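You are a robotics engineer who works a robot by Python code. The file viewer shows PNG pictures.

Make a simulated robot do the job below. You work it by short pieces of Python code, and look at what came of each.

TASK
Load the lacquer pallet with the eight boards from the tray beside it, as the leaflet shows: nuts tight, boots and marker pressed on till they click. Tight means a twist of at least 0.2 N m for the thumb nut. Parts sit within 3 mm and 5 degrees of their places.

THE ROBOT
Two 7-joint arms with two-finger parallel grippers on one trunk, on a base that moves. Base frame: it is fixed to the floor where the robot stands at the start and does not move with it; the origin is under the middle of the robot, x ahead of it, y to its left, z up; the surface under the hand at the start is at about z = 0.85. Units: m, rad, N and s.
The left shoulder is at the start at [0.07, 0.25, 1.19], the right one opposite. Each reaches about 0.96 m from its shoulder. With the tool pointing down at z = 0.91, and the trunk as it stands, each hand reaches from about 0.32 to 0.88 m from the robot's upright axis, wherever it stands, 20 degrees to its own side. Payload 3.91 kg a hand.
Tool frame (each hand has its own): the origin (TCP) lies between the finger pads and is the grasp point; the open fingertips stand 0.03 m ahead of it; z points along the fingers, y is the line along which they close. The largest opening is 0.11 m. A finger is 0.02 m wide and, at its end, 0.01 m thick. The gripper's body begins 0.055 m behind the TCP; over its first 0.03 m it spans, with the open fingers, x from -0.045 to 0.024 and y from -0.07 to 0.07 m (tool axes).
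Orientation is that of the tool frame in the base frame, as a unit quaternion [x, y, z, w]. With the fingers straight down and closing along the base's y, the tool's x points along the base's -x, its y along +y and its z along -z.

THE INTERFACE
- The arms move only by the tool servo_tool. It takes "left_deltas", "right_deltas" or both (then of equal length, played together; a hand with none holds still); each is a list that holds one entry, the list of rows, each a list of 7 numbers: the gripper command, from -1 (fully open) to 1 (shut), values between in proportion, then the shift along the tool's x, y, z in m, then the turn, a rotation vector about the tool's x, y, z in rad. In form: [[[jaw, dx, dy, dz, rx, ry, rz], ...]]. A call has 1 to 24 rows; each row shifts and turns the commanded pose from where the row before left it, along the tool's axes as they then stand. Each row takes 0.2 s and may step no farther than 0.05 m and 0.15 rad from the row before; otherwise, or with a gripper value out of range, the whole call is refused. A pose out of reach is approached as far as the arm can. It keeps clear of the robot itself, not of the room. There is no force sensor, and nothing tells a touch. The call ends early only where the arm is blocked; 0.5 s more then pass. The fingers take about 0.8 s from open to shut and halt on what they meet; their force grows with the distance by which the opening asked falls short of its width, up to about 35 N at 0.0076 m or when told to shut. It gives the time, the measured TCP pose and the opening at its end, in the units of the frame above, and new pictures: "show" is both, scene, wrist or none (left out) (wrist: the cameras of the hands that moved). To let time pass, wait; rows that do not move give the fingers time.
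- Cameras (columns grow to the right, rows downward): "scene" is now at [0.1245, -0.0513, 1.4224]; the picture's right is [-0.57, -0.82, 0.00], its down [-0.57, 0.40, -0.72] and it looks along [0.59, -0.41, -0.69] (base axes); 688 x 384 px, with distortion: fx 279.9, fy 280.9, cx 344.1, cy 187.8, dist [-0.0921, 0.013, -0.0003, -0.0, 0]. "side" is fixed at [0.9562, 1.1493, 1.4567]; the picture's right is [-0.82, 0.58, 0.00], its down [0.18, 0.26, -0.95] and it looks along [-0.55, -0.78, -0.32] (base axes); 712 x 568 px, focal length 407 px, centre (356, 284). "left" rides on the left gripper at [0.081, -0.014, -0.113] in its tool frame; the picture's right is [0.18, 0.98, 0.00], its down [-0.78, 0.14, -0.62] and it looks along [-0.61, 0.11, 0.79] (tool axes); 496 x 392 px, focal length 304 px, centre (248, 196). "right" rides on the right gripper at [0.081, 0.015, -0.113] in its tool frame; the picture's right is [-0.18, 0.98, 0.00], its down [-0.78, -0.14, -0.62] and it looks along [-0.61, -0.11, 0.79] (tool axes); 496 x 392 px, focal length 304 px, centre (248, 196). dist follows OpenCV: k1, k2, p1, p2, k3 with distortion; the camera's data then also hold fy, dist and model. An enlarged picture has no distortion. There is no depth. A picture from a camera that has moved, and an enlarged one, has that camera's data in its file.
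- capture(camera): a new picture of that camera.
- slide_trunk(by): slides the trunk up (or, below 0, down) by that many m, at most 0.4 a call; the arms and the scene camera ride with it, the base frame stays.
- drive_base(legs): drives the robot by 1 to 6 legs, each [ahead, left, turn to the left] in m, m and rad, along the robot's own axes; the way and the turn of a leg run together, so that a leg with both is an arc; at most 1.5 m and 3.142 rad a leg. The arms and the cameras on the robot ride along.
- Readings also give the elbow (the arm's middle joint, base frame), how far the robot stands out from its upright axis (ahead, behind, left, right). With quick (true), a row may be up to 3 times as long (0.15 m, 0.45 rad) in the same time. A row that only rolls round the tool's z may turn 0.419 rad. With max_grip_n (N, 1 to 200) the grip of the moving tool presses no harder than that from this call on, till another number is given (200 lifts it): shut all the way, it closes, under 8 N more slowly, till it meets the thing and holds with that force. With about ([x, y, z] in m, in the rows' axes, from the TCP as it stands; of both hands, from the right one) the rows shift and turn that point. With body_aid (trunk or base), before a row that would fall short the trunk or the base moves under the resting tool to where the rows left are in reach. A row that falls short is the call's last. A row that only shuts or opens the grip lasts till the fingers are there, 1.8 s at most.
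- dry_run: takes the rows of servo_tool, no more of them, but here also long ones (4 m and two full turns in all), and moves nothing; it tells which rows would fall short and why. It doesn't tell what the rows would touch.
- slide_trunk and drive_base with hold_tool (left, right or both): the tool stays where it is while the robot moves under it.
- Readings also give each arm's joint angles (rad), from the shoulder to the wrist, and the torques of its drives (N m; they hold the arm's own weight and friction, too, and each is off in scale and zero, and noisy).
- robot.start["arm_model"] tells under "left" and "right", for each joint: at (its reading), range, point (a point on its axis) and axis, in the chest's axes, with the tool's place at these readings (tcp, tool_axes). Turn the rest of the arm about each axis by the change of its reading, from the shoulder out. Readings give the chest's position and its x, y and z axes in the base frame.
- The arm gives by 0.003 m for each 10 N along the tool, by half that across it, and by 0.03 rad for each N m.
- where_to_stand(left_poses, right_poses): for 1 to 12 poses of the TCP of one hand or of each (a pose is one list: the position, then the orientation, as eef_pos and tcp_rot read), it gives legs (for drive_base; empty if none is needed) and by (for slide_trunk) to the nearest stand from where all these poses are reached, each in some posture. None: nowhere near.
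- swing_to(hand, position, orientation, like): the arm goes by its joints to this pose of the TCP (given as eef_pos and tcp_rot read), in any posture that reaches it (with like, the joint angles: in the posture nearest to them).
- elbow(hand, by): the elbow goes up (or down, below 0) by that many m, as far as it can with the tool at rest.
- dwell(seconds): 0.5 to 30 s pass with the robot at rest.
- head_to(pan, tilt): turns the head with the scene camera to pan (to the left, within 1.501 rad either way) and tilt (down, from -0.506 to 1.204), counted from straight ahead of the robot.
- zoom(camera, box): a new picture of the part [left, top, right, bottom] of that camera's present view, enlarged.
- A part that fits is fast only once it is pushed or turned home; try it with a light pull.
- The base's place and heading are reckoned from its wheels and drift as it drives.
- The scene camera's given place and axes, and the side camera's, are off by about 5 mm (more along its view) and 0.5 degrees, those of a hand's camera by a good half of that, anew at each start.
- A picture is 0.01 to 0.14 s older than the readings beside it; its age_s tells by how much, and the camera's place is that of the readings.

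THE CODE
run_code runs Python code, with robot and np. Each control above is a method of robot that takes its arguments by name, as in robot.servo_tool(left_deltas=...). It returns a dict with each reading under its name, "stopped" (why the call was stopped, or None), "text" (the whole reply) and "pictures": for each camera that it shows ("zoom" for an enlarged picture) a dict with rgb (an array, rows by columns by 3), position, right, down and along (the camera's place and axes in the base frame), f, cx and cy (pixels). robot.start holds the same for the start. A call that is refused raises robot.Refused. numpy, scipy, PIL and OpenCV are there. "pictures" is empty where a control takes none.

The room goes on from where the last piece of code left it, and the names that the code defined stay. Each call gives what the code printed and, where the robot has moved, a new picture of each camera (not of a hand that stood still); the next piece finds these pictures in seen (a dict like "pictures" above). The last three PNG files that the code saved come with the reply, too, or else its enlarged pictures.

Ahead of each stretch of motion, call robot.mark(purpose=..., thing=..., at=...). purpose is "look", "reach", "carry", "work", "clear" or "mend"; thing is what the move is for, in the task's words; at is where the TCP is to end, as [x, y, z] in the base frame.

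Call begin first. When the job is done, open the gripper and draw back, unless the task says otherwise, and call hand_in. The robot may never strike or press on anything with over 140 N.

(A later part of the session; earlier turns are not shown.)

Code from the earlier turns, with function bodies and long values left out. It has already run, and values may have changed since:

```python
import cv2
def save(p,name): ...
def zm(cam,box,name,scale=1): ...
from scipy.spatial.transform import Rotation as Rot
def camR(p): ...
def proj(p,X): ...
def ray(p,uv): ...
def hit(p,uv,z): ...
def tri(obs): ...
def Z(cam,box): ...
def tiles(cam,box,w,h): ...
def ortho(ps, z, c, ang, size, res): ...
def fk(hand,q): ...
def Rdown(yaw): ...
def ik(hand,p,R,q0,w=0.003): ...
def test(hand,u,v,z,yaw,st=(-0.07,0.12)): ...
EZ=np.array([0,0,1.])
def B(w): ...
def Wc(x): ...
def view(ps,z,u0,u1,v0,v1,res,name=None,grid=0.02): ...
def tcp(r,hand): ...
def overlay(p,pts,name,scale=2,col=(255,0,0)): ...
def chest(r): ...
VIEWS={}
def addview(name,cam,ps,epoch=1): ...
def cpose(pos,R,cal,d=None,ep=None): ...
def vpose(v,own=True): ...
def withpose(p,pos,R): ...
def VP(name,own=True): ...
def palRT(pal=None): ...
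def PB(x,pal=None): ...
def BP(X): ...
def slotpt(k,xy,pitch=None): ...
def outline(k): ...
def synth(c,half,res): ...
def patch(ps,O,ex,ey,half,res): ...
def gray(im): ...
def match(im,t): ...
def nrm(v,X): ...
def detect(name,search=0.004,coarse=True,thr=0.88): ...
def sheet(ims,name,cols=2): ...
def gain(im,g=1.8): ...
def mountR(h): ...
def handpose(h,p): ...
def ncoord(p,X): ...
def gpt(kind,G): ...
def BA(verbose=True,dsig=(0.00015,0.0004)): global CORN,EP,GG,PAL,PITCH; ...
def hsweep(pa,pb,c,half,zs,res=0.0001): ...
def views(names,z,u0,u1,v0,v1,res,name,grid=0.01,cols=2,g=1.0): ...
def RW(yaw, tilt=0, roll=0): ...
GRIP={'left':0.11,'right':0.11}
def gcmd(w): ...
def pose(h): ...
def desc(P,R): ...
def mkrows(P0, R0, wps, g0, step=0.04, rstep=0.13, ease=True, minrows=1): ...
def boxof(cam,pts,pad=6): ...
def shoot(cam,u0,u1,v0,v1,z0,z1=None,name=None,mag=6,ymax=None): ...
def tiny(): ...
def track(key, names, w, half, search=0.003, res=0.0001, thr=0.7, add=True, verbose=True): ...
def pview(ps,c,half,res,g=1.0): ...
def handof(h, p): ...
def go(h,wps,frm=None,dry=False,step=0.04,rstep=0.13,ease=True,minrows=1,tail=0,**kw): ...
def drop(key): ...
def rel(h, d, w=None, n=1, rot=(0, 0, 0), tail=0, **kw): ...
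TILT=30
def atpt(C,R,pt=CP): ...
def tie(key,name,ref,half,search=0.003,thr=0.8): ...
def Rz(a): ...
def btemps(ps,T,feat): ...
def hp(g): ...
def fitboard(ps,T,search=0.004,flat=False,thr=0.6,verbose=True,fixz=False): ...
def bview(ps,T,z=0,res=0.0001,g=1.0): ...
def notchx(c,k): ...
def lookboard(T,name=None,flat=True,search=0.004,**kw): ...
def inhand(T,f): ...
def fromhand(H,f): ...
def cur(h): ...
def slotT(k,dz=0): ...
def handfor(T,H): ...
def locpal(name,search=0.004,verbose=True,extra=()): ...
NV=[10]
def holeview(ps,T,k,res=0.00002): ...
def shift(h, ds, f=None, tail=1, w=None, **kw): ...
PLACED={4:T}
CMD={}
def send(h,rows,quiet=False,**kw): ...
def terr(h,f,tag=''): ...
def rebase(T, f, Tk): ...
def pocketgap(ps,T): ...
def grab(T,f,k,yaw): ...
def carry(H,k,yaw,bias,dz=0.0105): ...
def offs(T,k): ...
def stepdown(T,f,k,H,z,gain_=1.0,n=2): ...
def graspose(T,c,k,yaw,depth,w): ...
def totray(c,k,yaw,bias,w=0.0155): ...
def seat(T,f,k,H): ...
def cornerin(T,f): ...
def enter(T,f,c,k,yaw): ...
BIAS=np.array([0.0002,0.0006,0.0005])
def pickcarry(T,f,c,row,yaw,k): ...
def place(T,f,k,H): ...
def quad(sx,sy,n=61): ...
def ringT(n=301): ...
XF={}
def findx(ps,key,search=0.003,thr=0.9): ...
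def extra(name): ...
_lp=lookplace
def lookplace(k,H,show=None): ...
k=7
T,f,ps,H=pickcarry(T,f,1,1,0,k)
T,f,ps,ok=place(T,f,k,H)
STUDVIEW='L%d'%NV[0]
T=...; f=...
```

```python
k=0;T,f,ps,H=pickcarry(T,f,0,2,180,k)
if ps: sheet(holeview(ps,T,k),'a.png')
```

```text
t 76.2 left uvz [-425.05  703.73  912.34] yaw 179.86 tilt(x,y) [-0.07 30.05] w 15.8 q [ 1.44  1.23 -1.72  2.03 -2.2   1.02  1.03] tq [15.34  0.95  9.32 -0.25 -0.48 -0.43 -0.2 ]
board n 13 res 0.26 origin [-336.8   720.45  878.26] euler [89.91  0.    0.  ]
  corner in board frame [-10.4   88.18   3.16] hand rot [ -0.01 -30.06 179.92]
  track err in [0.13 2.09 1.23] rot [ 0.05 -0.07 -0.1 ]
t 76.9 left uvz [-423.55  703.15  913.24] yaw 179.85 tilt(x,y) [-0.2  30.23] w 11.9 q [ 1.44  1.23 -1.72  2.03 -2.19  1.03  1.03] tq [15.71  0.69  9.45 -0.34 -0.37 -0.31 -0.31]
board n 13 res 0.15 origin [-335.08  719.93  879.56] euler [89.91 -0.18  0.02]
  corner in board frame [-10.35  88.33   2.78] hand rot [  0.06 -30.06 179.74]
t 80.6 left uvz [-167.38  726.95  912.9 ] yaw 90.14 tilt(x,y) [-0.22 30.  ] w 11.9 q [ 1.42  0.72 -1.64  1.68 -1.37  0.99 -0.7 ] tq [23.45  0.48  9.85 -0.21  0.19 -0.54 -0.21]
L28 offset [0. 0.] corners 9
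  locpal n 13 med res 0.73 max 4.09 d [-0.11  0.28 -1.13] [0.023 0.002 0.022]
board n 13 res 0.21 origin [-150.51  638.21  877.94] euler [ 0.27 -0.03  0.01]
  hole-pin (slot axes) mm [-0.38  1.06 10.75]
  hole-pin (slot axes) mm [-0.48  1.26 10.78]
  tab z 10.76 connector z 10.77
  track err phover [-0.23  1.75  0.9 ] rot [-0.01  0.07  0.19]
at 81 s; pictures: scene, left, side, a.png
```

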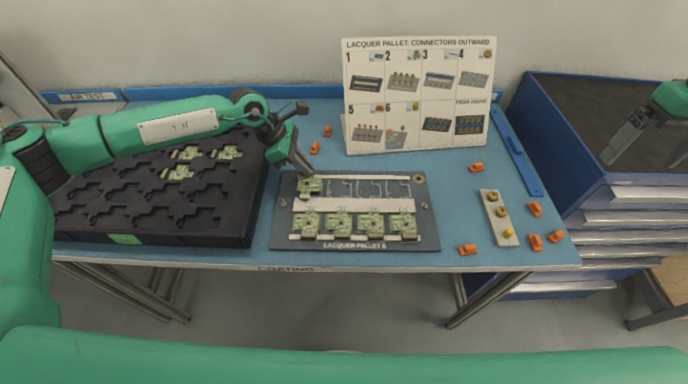

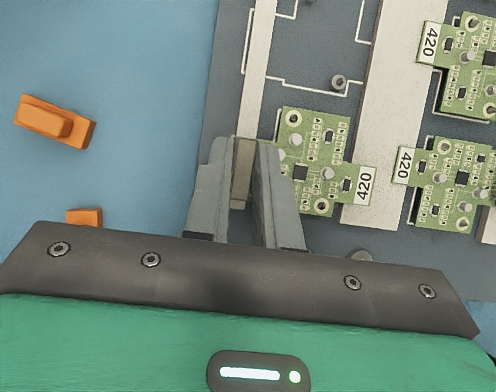

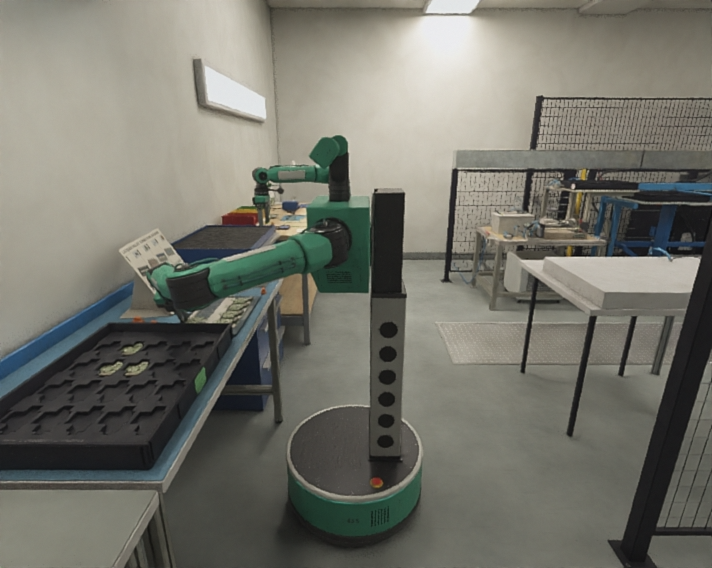

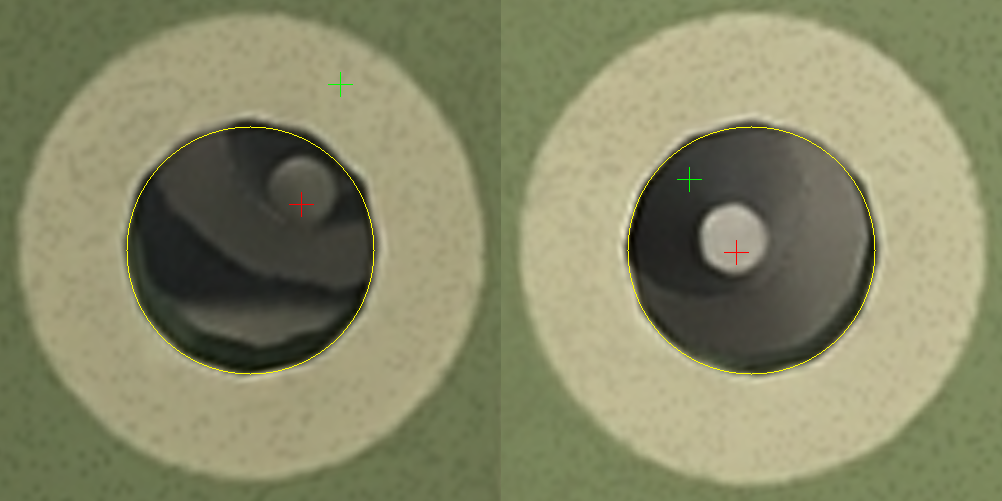

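```python
VIEWS['L28']['ps']+=tiles('left',[5,85,110,235],83,66)
T,f,ps,ok=place(T,f,k,H)
BIAS=np.array([0,0.0014,0.001])
if ok: T,f=totray(0,3,180,BIAS)
tiny()
```

```text
t 81.3 left uvz [-167.47  727.    908.06] yaw 90.20 tilt(x,y) [-0.19 30.11] w 11.9 q [ 1.41  0.72 -1.65  1.68 -1.38  0.98 -0.7 ] tq [22.97  0.29 10.12 -0.15  0.13 -0.58 -0.24]
L29 offset [0. 0.] corners 9
  locpal n 13 med res 0.94 max 4.30 d [-0.58 -0.14  0.04] [0.035 0.007 0.024]
board n 13 res 0.17 origin [-149.86  638.13  874.27] euler [ 0.32 -0.05  0.04]
  hole-pin (slot axes) mm [0.25 0.95 7.09]
  hole-pin (slot axes) mm [0.12 1.19 7.15]
  tab z 7.09 connector z 7.14
  track err down [-0.03  2.45  1.2 ] rot [ 0.01 -0.03  0.26]
t 82.0 left uvz [-165.93  724.72  907.46] yaw 90.17 tilt(x,y) [-0.12 30.04] w 11.9 q [ 1.41  0.72 -1.65  1.69 -1.38  0.98 -0.69] tq [23.47 -0.3  10.05 -0.43  0.27 -0.49 -0.29]
L30 offset [0. 0.] corners 9
  locpal n 13 med res 0.90 max 3.77 d [0.27 0.22 0.43] [0.052 0.012 0.064]
board n 13 res 0.24 origin [-149.16  636.34  873.97] euler [ 0.34 -0.03  0.09]
  hole-pin (slot axes) mm [ 0.93 -0.84  6.83]
  hole-pin (slot axes) mm [ 0.8  -0.59  6.9 ]
  tab z 6.80 connector z 6.92
  track err down [0.85 1.47 1.32] rot [0.06 0.05 0.27]
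t 82.7 left uvz [-166.75  725.56  907.37] yaw 90.13 tilt(x,y) [-0.15 30.02] w 11.9 q [ 1.41  0.72 -1.64  1.68 -1.38  0.98 -0.7 ] tq [22.89  0.48  9.9  -0.04  0.17 -0.57 -0.22]
L31 offset [0. 0.] corners 8
  locpal n 12 med res 1.01 max 3.37 d [0.74 0.48 0.64] [0.035 0.01  0.082]
board n 13 res 0.21 origin [-150.45  637.41  874.11] euler [ 0.31 -0.02  0.05]
  hole-pin (slot axes) mm [-0.34  0.24  6.95]
  hole-pin (slot axes) mm [-0.46  0.47  6.99]
  tab z 6.93 connector z 7.00
  track err down [0.29 2.   1.5 ] rot [0.04 0.05 0.24]
NOT ALIGNED
at 83 s; pictures: scene, left, side, t.png
```

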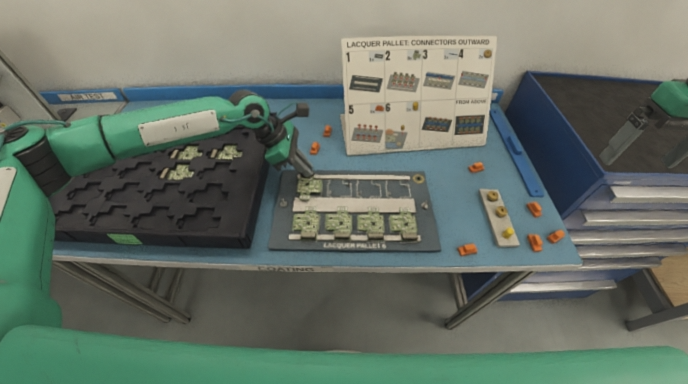

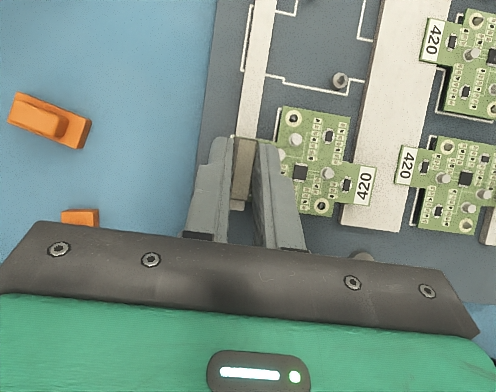

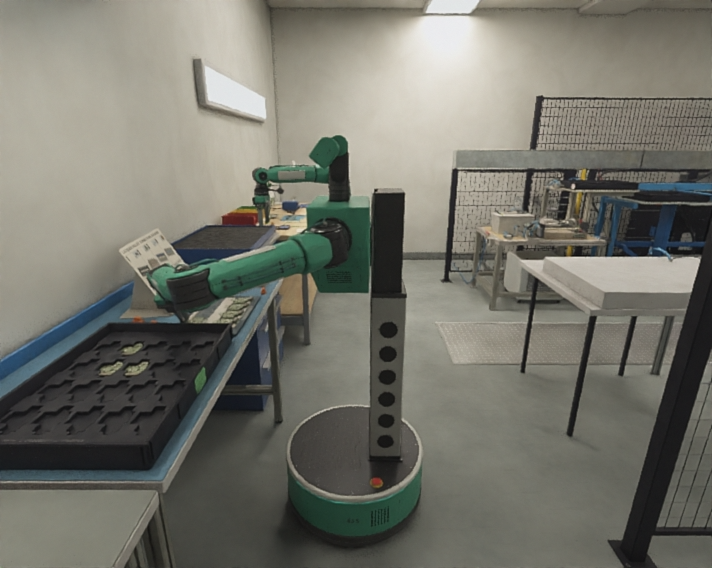

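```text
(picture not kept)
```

```python
if ok:
    k=1;T,f,ps,H=pickcarry(T,f,0,3,180,k)
    if ps: sheet(holeview(ps,T,k),'a.png')
```

```text
at 83 s; pictures: none, as the robot has not moved
```

```python
def seat(T,f,k,H):
    T,f,ps=stepdown(T,f,k,H,0.0002,0.6,n=3);d,a=offs(T,k)
    if d[2]>0.0016 or np.linalg.norm(d[:2])>0.001: print('NOT SEATED');return T,f,ps,False
    robot.mark(purpose="clear",thing="board on the pallet",at=list(f[0]))
    shift('left',[[0,0,0]],f=f,w=0.0155,tail=2)
    T,f,ps=lookplace(k,H);d,a=offs(T,k);PLACED[k]=T
    return T,f,ps,bool(d[2]<0.0009)
def place(T,f,k,H):
    T,f,ps=stepdown(T,f,k,H,0.0068,0.7)
    for it in range(3):
        d,a=offs(T,k)
        if np.linalg.norm(d[:2])+abs(np.radians(a))*0.027<0.0014: return seat(T,f,k,H)
        if it<2: T,f,ps=stepdown(T,f,k,H,min(d[2],0.0068),0.5)
    print('NOT ALIGNED');return T,f,ps,False
T,f,ps,ok=seat(T,f,k,H)
if ok: T,f=totray(0,3,180,BIAS)
tiny()
```

```text
t 83.6 left uvz [-166.71  724.58  901.54] yaw 90.15 tilt(x,y) [-0.13 30.15] w 11.9 q [ 1.4   0.72 -1.65  1.68 -1.39  0.97 -0.7 ] tq [21.33  0.5   8.72 -0.04  0.18 -0.14 -0.19]
L32 offset [0. 0.] corners 8
  locpal n 11 med res 0.77 max 3.22 d [ 0.81  0.15 -0.29] [ 0.008 -0.003  0.083]
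board n 13 res 0.18 origin [-150.03  636.77  867.46] euler [ 0.32 -0.23 -0.01]
  hole-pin (slot axes) mm [ 0.08 -0.4   0.18]
  hole-pin (slot axes) mm [-0.05 -0.17  0.37]
  tab z 0.24 connector z 0.24
  track err down [0.35 1.54 1.49] rot [ 0.08 -0.08  0.26]
t 84.4 left uvz [-166.92  724.9   900.26] yaw 90.16 tilt(x,y) [-0.15 30.06] w 15.8 q [ 1.4   0.72 -1.65  1.68 -1.39  0.97 -0.7 ] tq [23.39 -0.2  10.   -0.26  0.19 -0.49 -0.25]
L33 offset [0. 0.] corners 8
  locpal n 11 med res 0.72 max 3.56 d [-0.11 -0.34 -0.06] [0.008 0.003 0.093]
board n 13 res 0.22 origin [-150.02  636.77  867.4 ] euler [ 0.32 -0.23  0.11]
  hole-pin (slot axes) mm [ 0.08 -0.4   0.2 ]
  hole-pin (slot axes) mm [-0.05 -0.17  0.44]
  tab z 0.21 connector z 0.36
t 88.4 left uvz [-421.08  774.09  922.28] yaw -179.84 tilt(x,y) [-0.39 30.25] w 15.8 q [ 1.46  1.09 -1.71  1.82 -2.11  1.    0.94] tq [18.37  0.29  9.87 -0.6  -0.48 -0.41 -0.23]
board n 13 res 0.19 origin [-333.04  793.02  879.24] euler [89.81 -0.   -0.  ]
  corner in board frame [-12.66  87.8   12.15] hand rot [  0.58 -30.25 179.54]
  track err hover [0.23 1.85 0.82] rot [ 0.26 -0.4   0.06]
  want x -13.06
at 88 s; pictures: scene, left, side, t.png
```

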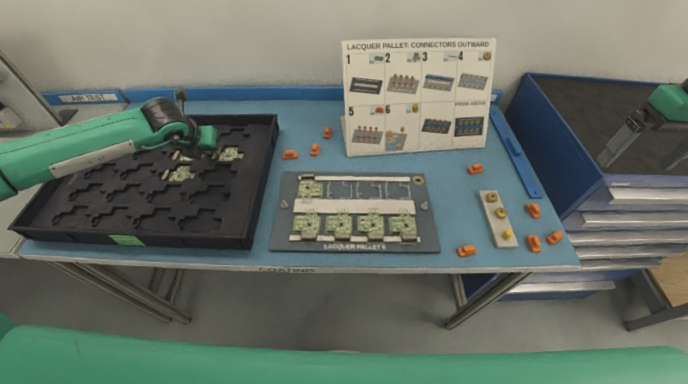

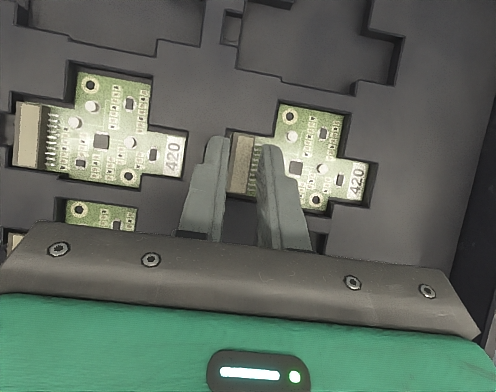

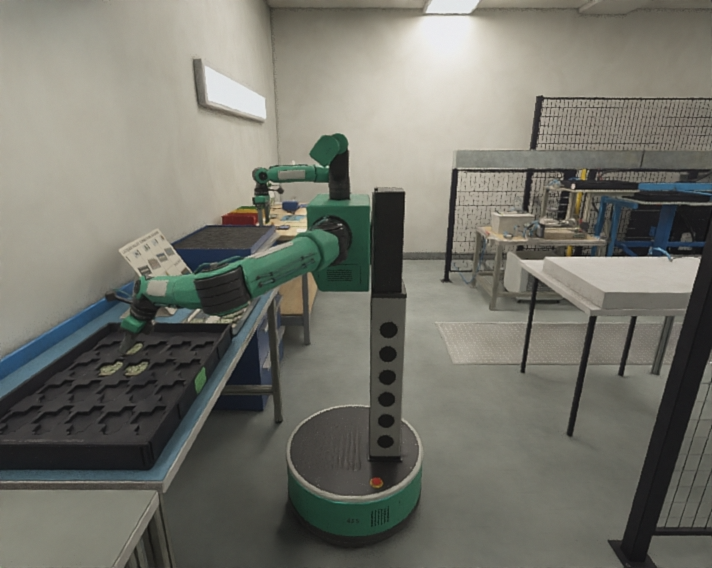

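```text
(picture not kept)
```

```python
k=1;T,f,ps,H=pickcarry(T,f,0,3,180,k);ok=False
if ps:
    ims=holeview(ps,T,k)
    T,f,ps,ok=place(T,f,k,H);sheet(ims+holeview(ps,T,k),'a.png',4)
if ok: T,f=totray(1,2,180,BIAS)
```

```text
t 89.3 left uvz [-422.36  776.32  912.96] yaw -179.69 tilt(x,y) [-0.34 30.3 ] w 15.8 q [ 1.45  1.09 -1.71  1.81 -2.12  0.98  0.94] tq [18.22  1.44  9.76 -0.56 -0.49 -0.46 -0.23]
board n 13 res 0.25 origin [-334.2   794.58  878.4 ] euler [89.93 -0.   -0.  ]
  corner in board frame [-11.78  87.99   3.66] hand rot [  0.58 -30.29 179.59]
  track err in [0.47 2.91 1.17] rot [ 0.3  -0.35  0.21]
t 90.0 left uvz [-422.59  775.9   912.98] yaw -179.70 tilt(x,y) [-0.32 30.17] w 11.8 q [ 1.45  1.09 -1.71  1.81 -2.12  0.98  0.94] tq [19.    0.4   9.87 -0.93 -0.38 -0.31 -0.3 ]
board n 13 res 0.24 origin [-334.15  794.64  878.7 ] euler [89.99 -0.01  0.09]
  corner in board frame [-12.24  88.3    3.25] hand rot [  0.54 -30.16 179.52]
t 93.8 left uvz [-93.22 726.89 914.33] yaw 90.51 tilt(x,y) [-0.27 30.34] w 11.8 q [ 1.4   0.57 -1.63  1.64 -1.45  0.97 -0.56] tq [23.53 -0.68  9.97 -0.39  0.16 -0.59 -0.28]
L34 offset [0. 0.] corners 10
  locpal n 10 med res 0.70 max 2.49 d [-0.54  0.78 -0.27] [0.008 0.017 0.051]
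board n 14 res 0.17 origin [-74.27 637.58 879.69] euler [ 0.33 -0.31  0.09]
  hole-pin (slot axes) mm [ 1.72  0.36 12.44]
  hole-pin (slot axes) mm [ 1.59  0.6  12.74]
  tab z 12.48 connector z 12.61
  track err phover [1.46 1.77 3.24] rot [ 0.12 -0.18  0.22]
t 94.6 left uvz [-94.05 725.71 907.27] yaw 90.53 tilt(x,y) [-0.36 30.27] w 11.8 q [ 1.39  0.57 -1.63  1.64 -1.45  0.96 -0.57] tq [24.17 -0.75 10.03 -0.02  0.08 -0.65 -0.21]
L35 offset [0. 0.] corners 11
  locpal n 11 med res 0.71 max 2.51 d [1.14 0.55 0.09] [-0.007  0.016  0.002]
board n 14 res 0.15 origin [-75.9  637.88 873.05] euler [ 0.31 -0.25  0.04]
  hole-pin (slot axes) mm [0.1  0.66 5.8 ]
  hole-pin (slot axes) mm [-0.02  0.89  6.03]
  tab z 5.85 connector z 5.91
  track err down [1.06 2.47 2.32] rot [ 0.04 -0.13  0.2 ]
t 95.5 left uvz [-94.46 725.52 902.1 ] yaw 90.56 tilt(x,y) [-0.19 30.38] w 11.8 q [ 1.38  0.57 -1.64  1.64 -1.46  0.95 -0.57] tq [22.61 -0.06  9.12  0.    0.02 -0.52 -0.21]
L36 offset [0. 0.] corners 10
  locpal n 10 med res 0.70 max 2.35 d [0.36 0.87 0.13] [0.007 0.014 0.024]
board n 14 res 0.20 origin [-76.02 636.98 867.74] euler [ 0.37 -0.3   0.26]
  hole-pin (slot axes) mm [-0.05 -0.25  0.61]
  hole-pin (slot axes) mm [-0.2   0.02  0.97]
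  tab z 0.57 connector z 0.93
  track err down [0.84 1.9  2.91] rot [ 0.2  -0.22  0.25]
t 96.3 left uvz [-96.21 726.01 901.06] yaw 90.53 tilt(x,y) [-0.31 30.28] w 15.7 q [ 1.38  0.57 -1.64  1.63 -1.46  0.95 -0.57] tq [24.35 -0.55 10.09  0.05  0.15 -0.56 -0.26]
L37 offset [0. 0.] corners 8
  locpal n 8 med res 0.55 max 2.08 d [-0.95 -0.22 -0.08] [0.008 0.012 0.052]
board n 13 res 0.19 origin [-76.01 637.01 867.62] euler [ 0.36 -0.21  0.16]
  hole-pin (slot axes) mm [-0.04 -0.22  0.46]
  hole-pin (slot axes) mm [-0.18  0.04  0.71]
  tab z 0.44 connector z 0.67
t 100.2 left uvz [-535.41  703.11  921.72] yaw 179.85 tilt(x,y) [-0.25 29.95] w 15.7 q [ 1.44  1.4  -1.71  1.91 -2.02  0.89  0.7 ] tq [13.01  1.94  9.95 -0.94 -0.26 -0.56 -0.29]
board n 13 res 0.18 origin [-447.12  721.08  878.75] euler [90.02 -0.    0.  ]
  corner in board frame [-11.54  88.14  12.03] hand rot [ -0.02 -29.95 179.7 ]
  track err hover [-0.    1.79  0.74] rot [-0.05 -0.26 -0.19]
  want x -11.89
at 100 s; pictures: scene, left, side
```

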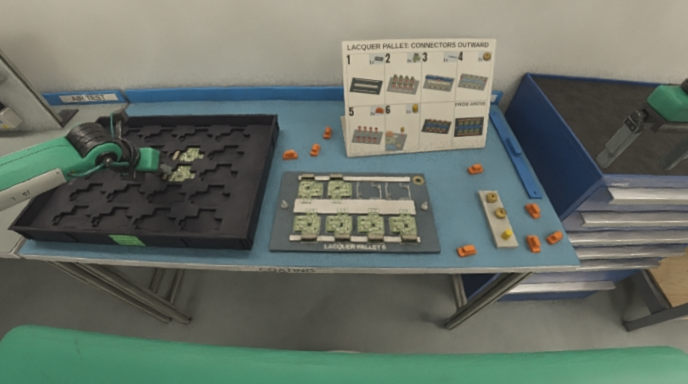

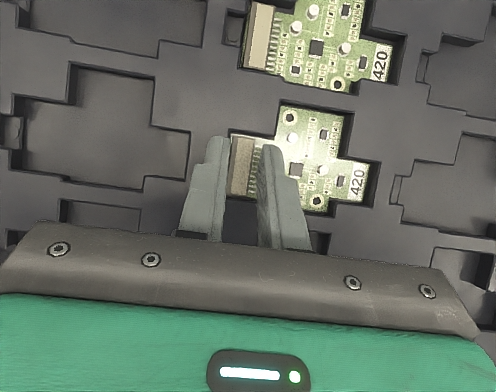

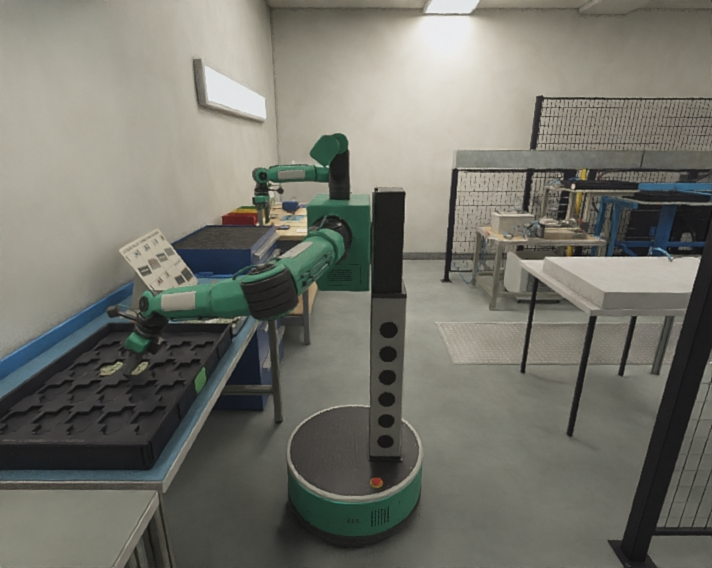

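```python
BIAS=np.array([0.0005,0.0019,0.002])
k=2;T,f,ps,H=pickcarry(T,f,1,2,180,k);ok=False
if ps:
    ims=holeview(ps,T,k)
    T,f,ps,ok=place(T,f,k,H);sheet([cv2.resize(i,None,fx=0.6,fy=0.6) for i in ims+holeview(ps,T,k)],'b.png',4)
if ok: T,f=totray(1,3,180,np.array([0.0002,0.0019,0.001]))
```

```text
t 101.3 left uvz [-535.23  703.12  913.49] yaw 179.79 tilt(x,y) [-0.15 29.94] w 15.7 q [ 1.43  1.39 -1.72  1.9  -2.03  0.87  0.7 ] tq [12.7   1.59  9.67 -0.36 -0.41 -0.52 -0.23]
board n 13 res 0.23 origin [-446.57  720.24  878.77] euler [89.96 -0.    0.  ]
  corner in board frame [-10.78  88.55   3.79] hand rot [ -0.08 -29.94 179.82]
  track err in [-0.24  2.81  1.23] rot [-0.06 -0.15 -0.25]
t 102.2 left uvz [-535.5   703.53  914.19] yaw -179.86 tilt(x,y) [-0.15 30.37] w 11.7 q [ 1.42  1.39 -1.72  1.9  -2.04  0.87  0.72] tq [13.37  1.55  9.89 -0.84 -0.36 -0.51 -0.23]
board n 13 res 0.23 origin [-447.15  721.39  879.77] euler [90.08 -0.41  0.2 ]
  corner in board frame [-11.09  88.31   3.29] hand rot [  0.27 -29.96 179.59]
t 106.7 left uvz [-21.16 724.4  911.86] yaw 90.29 tilt(x,y) [ 0.04 29.88] w 11.7 q [ 1.4   0.41 -1.64  1.57 -1.5   0.96 -0.46] tq [24.59 -0.75 10.32  0.08  0.19 -0.63 -0.28]
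L38 offset [0. 0.] corners 11
  locpal n 11 med res 0.47 max 2.16 d [ 0.19 -1.25 -0.05] [0.005 0.002 0.09 ]
board n 13 res 0.19 origin [ -2.29 637.04 876.85] euler [0.36 0.02 0.42]
  hole-pin (slot axes) mm [-0.43 -0.24  9.96]
  hole-pin (slot axes) mm [-0.57  0.03 10.13]
  tab z 9.75 connector z 10.34
  track err phover [-0.11  1.5   1.91] rot [0.4  0.08 0.28]
t 107.4 left uvz [-20.22 724.63 909.07] yaw 90.35 tilt(x,y) [-0.14 30.01] w 11.7 q [ 1.4   0.41 -1.64  1.56 -1.5   0.96 -0.47] tq [24.82 -0.71 10.05  0.15  0.05 -0.65 -0.22]
L39 offset [0. 0.] corners 10
  locpal n 10 med res 0.45 max 2.11 d [ 1.2  -1.4  -0.27] [ 0.01  -0.025  0.012]
board n 13 res 0.21 origin [ -1.82 638.14 874.12] euler [ 0.35 -0.13  0.23]
  hole-pin (slot axes) mm [0.06 0.86 7.04]
  hole-pin (slot axes) mm [-0.09  1.12  7.25]
  tab z 6.96 connector z 7.29
  track err down [-0.03  2.66  2.14] rot [ 0.23 -0.03  0.26]
t 108.3 left uvz [-21.36 726.13 902.42] yaw 90.30 tilt(x,y) [ 0.06 30.03] w 11.7 q [ 1.39  0.41 -1.64  1.55 -1.51  0.95 -0.47] tq [24.97 -0.83  9.23 -0.13 -0.06 -0.5  -0.26]
L40 offset [0. 0.] corners 10
  locpal n 10 med res 0.49 max 2.15 d [-1.09 -0.6  -0.17] [0.014 0.001 0.063]
board n 13 res 0.17 origin [ -2.25 637.31 867.61] euler [ 0.35 -0.24  0.24]
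  hole-pin (slot axes) mm [-0.38  0.04  0.49]
  hole-pin (slot axes) mm [-0.51  0.29  0.79]
  tab z 0.44 connector z 0.77
  track err down [-0.49  2.38  2.54] rot [ 0.41 -0.06  0.27]
t 109.1 left uvz [-20.53 725.45 900.  ] yaw 90.40 tilt(x,y) [-0.13 29.9 ] w 15.9 q [ 1.39  0.41 -1.64  1.55 -1.51  0.95 -0.47] tq [25.47 -1.45 10.02  0.24  0.03 -0.59 -0.21]
L41 offset [0. 0.] corners 12
  locpal n 12 med res 0.52 max 5.15 d [ 0.3  -0.23  0.65] [-0.005  0.002  0.005]
board n 13 res 0.26 origin [ -2.22 637.37 867.56] euler [ 0.37 -0.18  0.12]
  hole-pin (slot axes) mm [-0.36  0.09  0.38]
  hole-pin (slot axes) mm [-0.51  0.36  0.59]
  tab z 0.37 connector z 0.55
t 114.0 left uvz [-536.28  774.37  921.91] yaw 179.86 tilt(x,y) [ 0.12 29.97] w 15.9 q [ 1.47  1.24 -1.72  1.69 -1.94  0.89  0.62] tq [16.17  0.53 10.1  -1.05 -0.37 -0.45 -0.22]
board n 13 res 0.27 origin [-447.42  791.24  879.1 ] euler [89.88 -0.    0.  ]
  corner in board frame [-10.65  88.89  11.88] hand rot [  -0.1   -29.97 -179.86]
  track err hover [-0.33  1.73  0.58] rot [-0.03  0.13 -0.07]
  want x -10.44
at 114 s; pictures: scene, left, side, b.png
```

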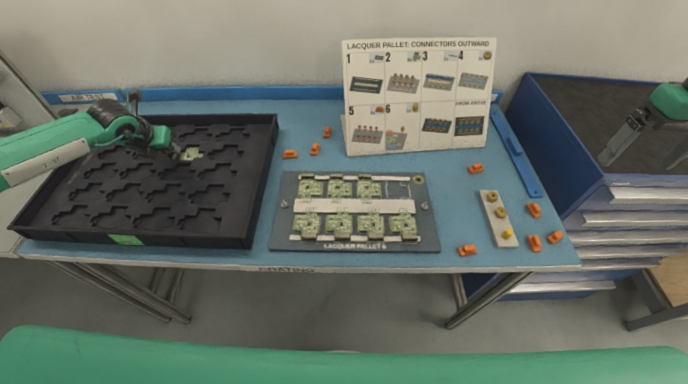

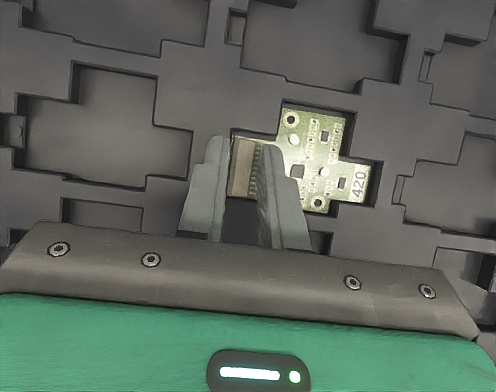

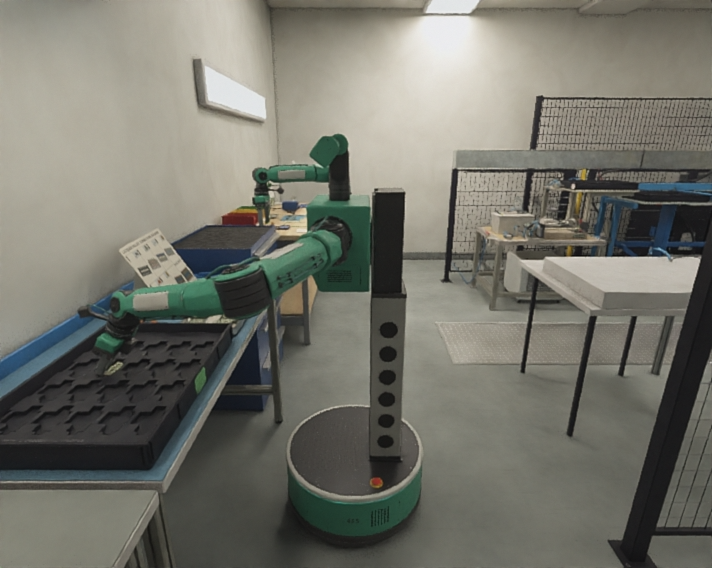

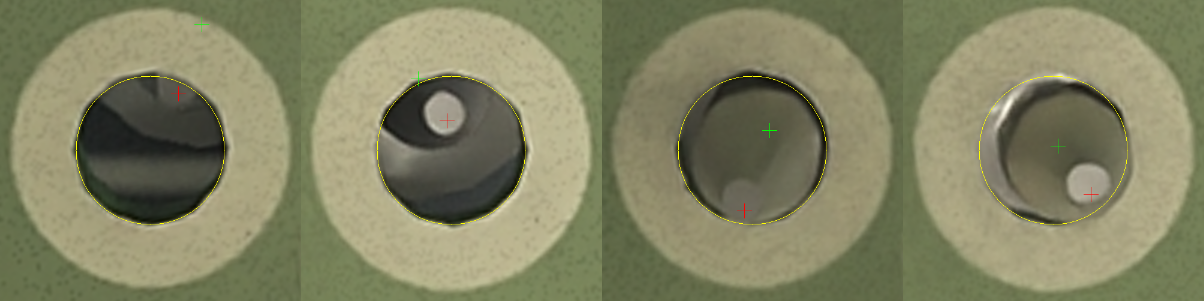

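```python
BIAS=np.array([-0.0005,0.0019,0.002])
k=3;T,f,ps,H=pickcarry(T,f,1,3,180,k);ok=False
if ps: sheet([cv2.resize(i,None,fx=0.6,fy=0.6) for i in holeview(ps,T,k)],'a.png')
```

```text
t 114.9 left uvz [-533.71  775.75  914.12] yaw 179.98 tilt(x,y) [ 0.1  29.98] w 15.9 q [ 1.46  1.23 -1.72  1.69 -1.95  0.87  0.63] tq [16.72  0.96  9.92 -0.82 -0.39 -0.59 -0.2 ]
board n 13 res 0.21 origin [-445.79  791.98  879.02] euler [89.99 -0.    0.  ]
  corner in board frame [-9.83 87.98  4.17] hand rot [  -0.07  -29.97 -179.89]
  track err in [0.22 2.34 1.45] rot [-0.02  0.1   0.05]
t 116.0 left uvz [-535.85  775.2   912.94] yaw 179.88 tilt(x,y) [ 0.1  30.31] w 11.9 q [ 1.46  1.23 -1.72  1.69 -1.95  0.87  0.63] tq [15.11  1.48  9.15 -0.8  -0.25 -0.4  -0.2 ]
board n 13 res 0.22 origin [-447.55  791.55  878.76] euler [89.94 -0.05  0.07]
  corner in board frame [-9.85 88.33  3.19] hand rot [  -0.08  -30.26 -179.97]
t 120.9 left uvz [ 56.01 727.6  909.97] yaw 89.86 tilt(x,y) [ 0.03 30.29] w 11.9 q [ 1.4   0.23 -1.64  1.44 -1.52  0.95 -0.42] tq [25.49 -1.56  9.99 -0.01  0.13 -0.63 -0.3 ]
L42 offset [0. 0.] corners 3
  locpal n 8 med res 0.47 max 3.56 d [-2.    0.02 -0.45] [-0.006  0.001  0.023]
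board n 13 res 0.23 origin [ 73.52 637.57 875.28] euler [ 0.03 -0.23  0.04]
  hole-pin (slot axes) mm [1.5  0.38 8.04]
  hole-pin (slot axes) mm [1.5  0.37 8.25]
  tab z 8.08 connector z 8.14
  track err phover [ 1.1   2.33 -0.24] rot [ 0.01 -0.03 -0.09]
at 121 s; pictures: scene, left, side, a.png
```

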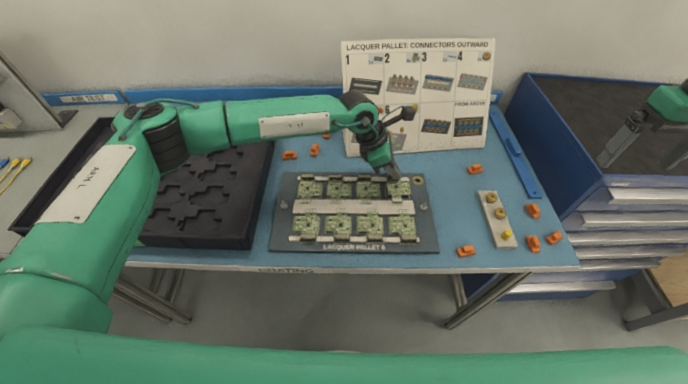

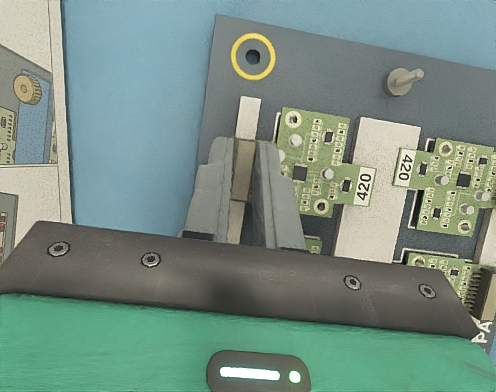

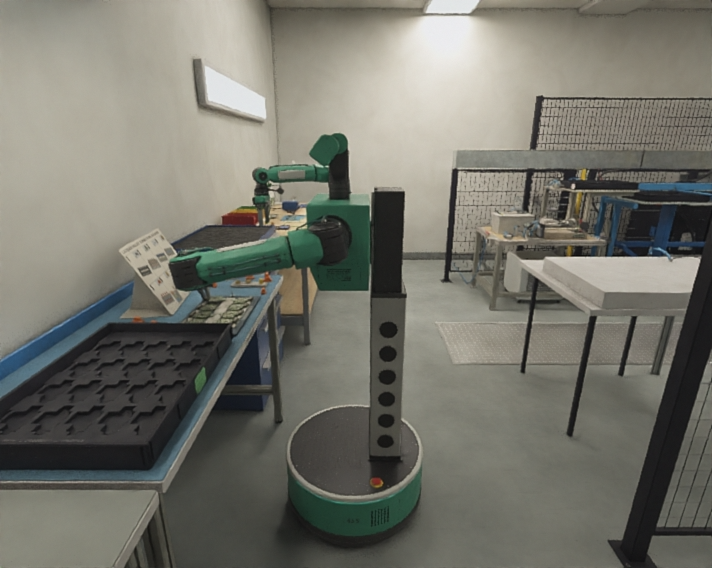

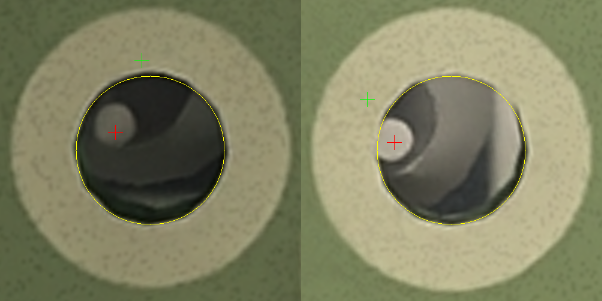

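```python
T,f,ps,ok=place(T,f,k,H)
LEND='L%d'%NV[0]
VIEWS[LEND]['ps']+=tiles('left',[210,20,440,110],83,66)
def sidev(ps,O,half,res,g=1.0):
    # vertical plane through O that faces the camera
    d=O-ps[0]['position'];d[2]=0;d/=np.linalg.norm(d);ex=np.cross(d,EZ);return gain(patch(ps,O,ex,EZ,half,res),g)
ims=[]
for n,sx in((LEND,1),(STUDVIEW,1),('L1',-1),('L2',-1),('R0',1),('R0',-1),('S1',1),('S1',-1)):
    im=pview(VP(n),[sx*0.171,0,0.008],(0.02,0.02),0.0001);cv2.drawMarker(im,(200,200),(255,0,0),cv2.MARKER_CROSS,20,1);cv2.circle(im,(200,200),80,(255,0,0),1);cv2.putText(im,n+' %d'%sx,(5,15),0,0.5,(255,255,0));ims.append(im)
    print(n,BP(VP(n)[0]['position'])*1000)
sheet(ims,'a.png',4)
views(['S1','R1'],0.858,0.16,0.49,0.48,1.06,0.0005,'b.png',grid=0.02)
```

```text
t 121.6 left uvz [ 54.19 725.6  909.09] yaw 89.85 tilt(x,y) [-0.04 30.27] w 11.9 q [ 1.4   0.24 -1.64  1.44 -1.52  0.95 -0.42] tq [25.52 -1.53  9.98 -0.09  0.1  -0.63 -0.27]
L43 offset [0. 0.] corners 3
  locpal n 8 med res 0.62 max 3.49 d [-0.36 -0.83  0.07] [-0.009 -0.     0.024]
board n 13 res 0.22 origin [ 71.43 637.35 874.95] euler [-0.01 -0.16 -0.01]
  hole-pin (slot axes) mm [-0.57  0.17  7.7 ]
  hole-pin (slot axes) mm [-0.55  0.14  7.83]
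  tab z 7.75 connector z 7.74
  track err down [0.1  2.44 0.74] rot [-0.06 -0.01 -0.11]
t 122.5 left uvz [ 54.31 726.26 901.95] yaw 89.94 tilt(x,y) [ 0.06 30.33] w 11.9 q [ 1.39  0.24 -1.64  1.43 -1.52  0.94 -0.42] tq [25.66 -2.    9.33 -0.16 -0.06 -0.56 -0.25]
L44 offset [0. 0.] corners 3
  locpal n 8 med res 0.49 max 3.38 d [-0.59 -0.33 -0.1 ] [-0.006  0.     0.019]
board n 13 res 0.15 origin [ 71.45 637.61 867.52] euler [ 0.08 -0.18  0.06]
  hole-pin (slot axes) mm [-0.61  0.4   0.32]
  hole-pin (slot axes) mm [-0.63  0.43  0.5 ]
  tab z 0.33 connector z 0.43
  track err down [-0.39  2.7   1.  ] rot [ 0.04 -0.08 -0.02]
t 123.3 left uvz [ 55.   726.28 902.18] yaw 89.92 tilt(x,y) [ 0.01 30.26] w 16.0 q [ 1.39  0.23 -1.64  1.43 -1.52  0.94 -0.42] tq [25.81 -1.96  9.98  0.01  0.1  -0.59 -0.24]
L45 offset [0. 0.] corners 3
  locpal n 8 med res 0.46 max 3.55 d [-0.66 -0.59 -0.51] [-0.006  0.     0.024]
board n 13 res 0.22 origin [ 71.64 637.62 867.26] euler [ 0.06 -0.07  0.22]
  hole-pin (slot axes) mm [-0.41  0.42  0.2 ]
  hole-pin (slot axes) mm [-0.42  0.44  0.36]
  tab z 0.11 connector z 0.43
L45 [109.7045 101.5637 180.9142]
L27 [127.1876 -78.2058 181.8848]
L1 [ 86.0808 -30.3991 354.732 ]
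L2 [-78.3591 -71.5539 298.7559]
R0 [209.4275 -83.1344 404.7804]
R0 [209.4275 -83.1344 404.7804]
S1 [ -22.4841 -386.4176  558.2143]
S1 [ -22.4841 -386.4176  558.2143]
at 123 s; pictures: scene, left, side, a.png, b.png
```

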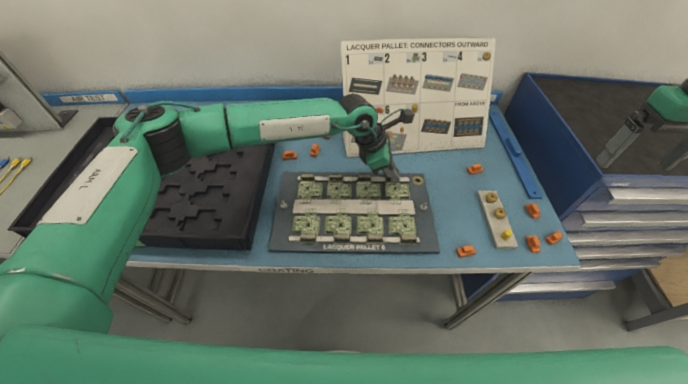

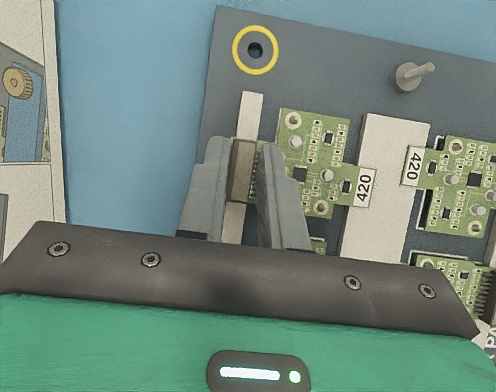

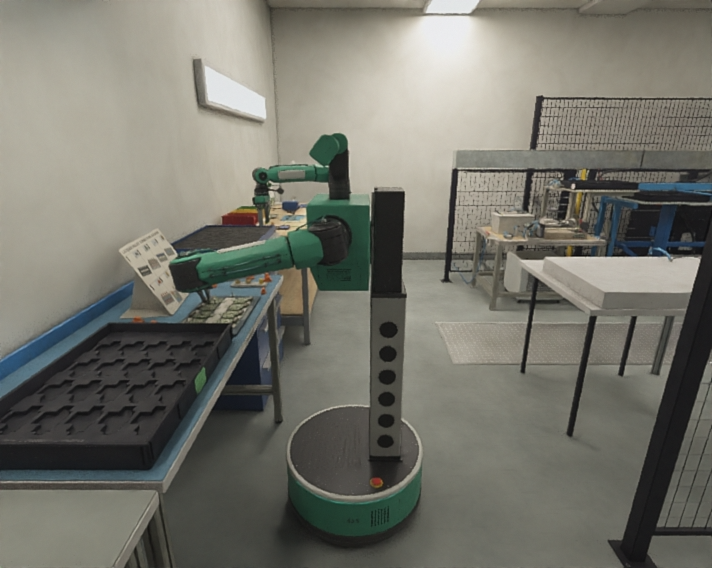

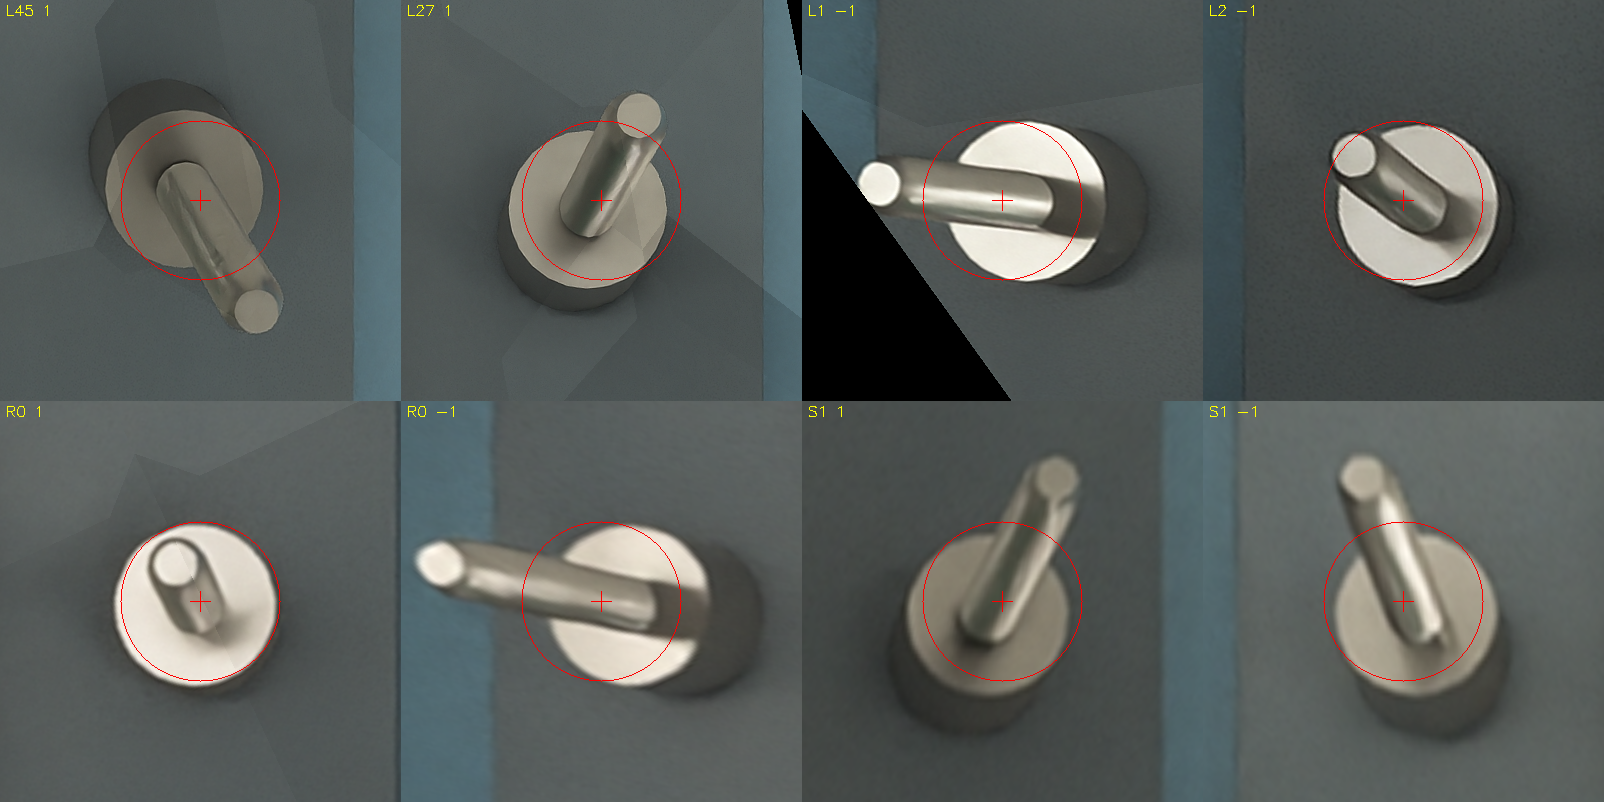

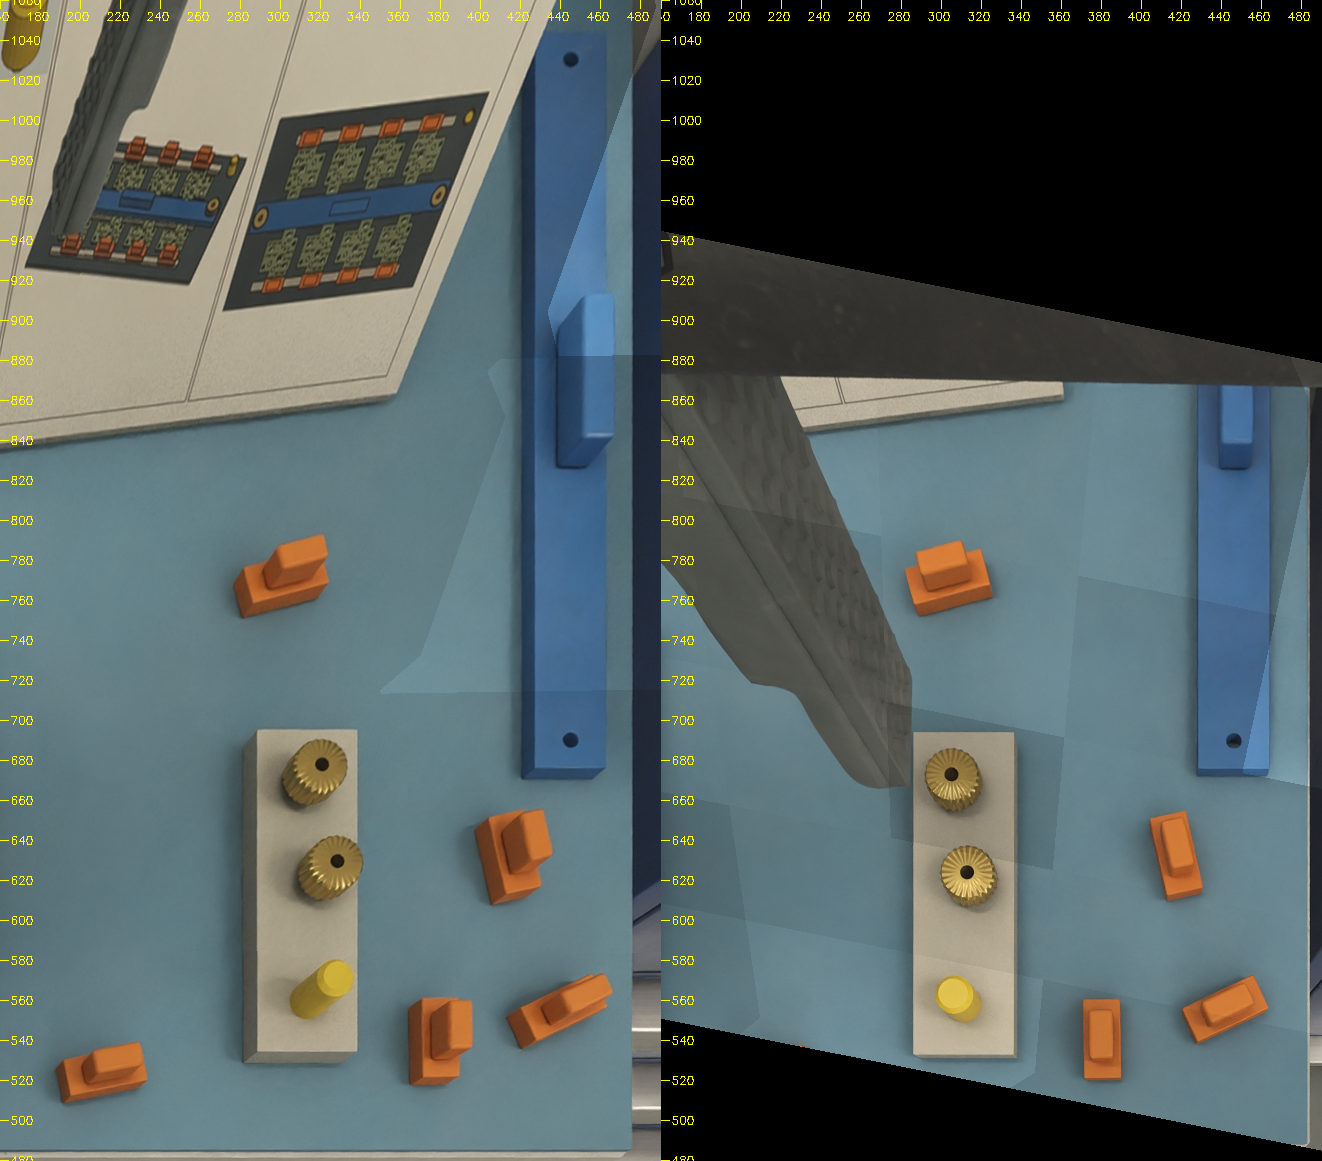

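```python
P,R=CMD['left'];P0=Wc(P)
robot.mark(purpose="clear",thing="last board",at=list(B([-0.33,0.80,1.02])))
go('left',[(P0+[0,0,0.025],R,0.0155),(P0+[-0.05,0.0,0.07],R,0.02),([-0.33,0.80,1.02],RW(90,TILT),0.026)],frm=(P,R))
def dry(h,wps,frm=None):
    P,R=pose(h) if frm is None else frm;rows=mkrows(P,R,wps,GRIP[h],step=0.06 if 0 else 0.04)
    # merge rows so that a long way fits one test
    m=int(np.ceil(len(rows)/24));out=[]
    for i in range(0,len(rows),m):
        t=np.zeros(3);Q=np.eye(3)
        for w in rows[i:i+m]: t=t+Q@w[1:4];Q=Q@Rot.from_rotvec(w[4:]).as_matrix()
        out.append([w[0]]+[float(x) for x in t]+[float(x) for x in Rot.from_matrix(Q).as_rotvec()])
    print(len(rows),len(out),robot.dry_run(**{h+'_deltas':[out]})['text'])
w1=[([0.446,0.80,1.0],RW(0),0.04),([0.446,0.861,0.892],RW(0),0.04)]
dry('right',w1)
dry('right',w1+[([0.446,0.85,0.96],RW(0),0),([0.35,0.66,0.97],RW(-60),0),([-0.039,0.637,0.96],RW(-90),0),([-0.039,0.637,0.905],RW(-90),0)])
dry('right',w1+[([0.446,0.85,0.96],RW(0),0),([0.42,0.66,0.97],RW(10),0),([0.25,0.637,0.97],RW(80),0),([-0.039,0.637,0.96],RW(90),0),([-0.039,0.637,0.905],RW(90),0)])
dry('right',w1+[([0.31,0.65,0.96],RW(0),0),([-0.209,0.637,0.96],RW(60),0),([-0.209,0.637,0.905],RW(90),0)])
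S2=shoot('scene',-0.25,0.17,0.51,0.77,0.86,name='S2')
print(VIEWS['S2']['pos']-VIEWS['S1']['pos'])
```

```text
t 127.3 left uvz [-330.01  801.26 1021.7 ] yaw 90.07 tilt(x,y) [ 0.02 30.16] w 26.0 q [ 1.5   0.87 -1.46  1.41 -1.18  1.34 -1.06] tq [23.67 -0.21  9.88 -0.95  0.29 -0.43 -0.22]
13 13 right hand would fall short: row 11, 12, 13 (row 11: joint 1, 2 at its end (1 is at the shoulder); short by 0.031 m and 0.0 rad; another posture of the arm reaches the last pose; with body_aid the robot looks for a place from which the rows are in reach)
37 19 right hand would fall short: row 6, 7, 8, 15, 16, 17, 18, 19 (row 6: joint 1, 2 at its end (1 is at the shoulder); short by 0.068 m and 0.0 rad; another posture of the arm reaches the last pose; with body_aid the robot looks for a place from which the rows are in reach)
41 21 right hand would fall short: row 6, 7, 18, 19, 20, 21 (row 6: joint 1, 2 at its end (1 is at the shoulder); short by 0.068 m and 0.0 rad; another posture of the arm reaches the last pose; with body_aid the robot looks for a place from which the rows are in reach)
41 21 right hand would fall short: row 6, 7, 8, 13, 14, 15, 16, 17, 18, 19, 20, 21 (row 6: joint 1, 2 at its end (1 is at the shoulder); short by 0.061 m and 0.0 rad; another posture of the arm reaches the last pose; with body_aid the robot looks for a place from which the rows are in reach)
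[0.0011 0.0019 0.002 ]
at 127 s; pictures: scene, left, side, 1272_zoom.png, 1273_zoom.png, 1274_zoom.png
```

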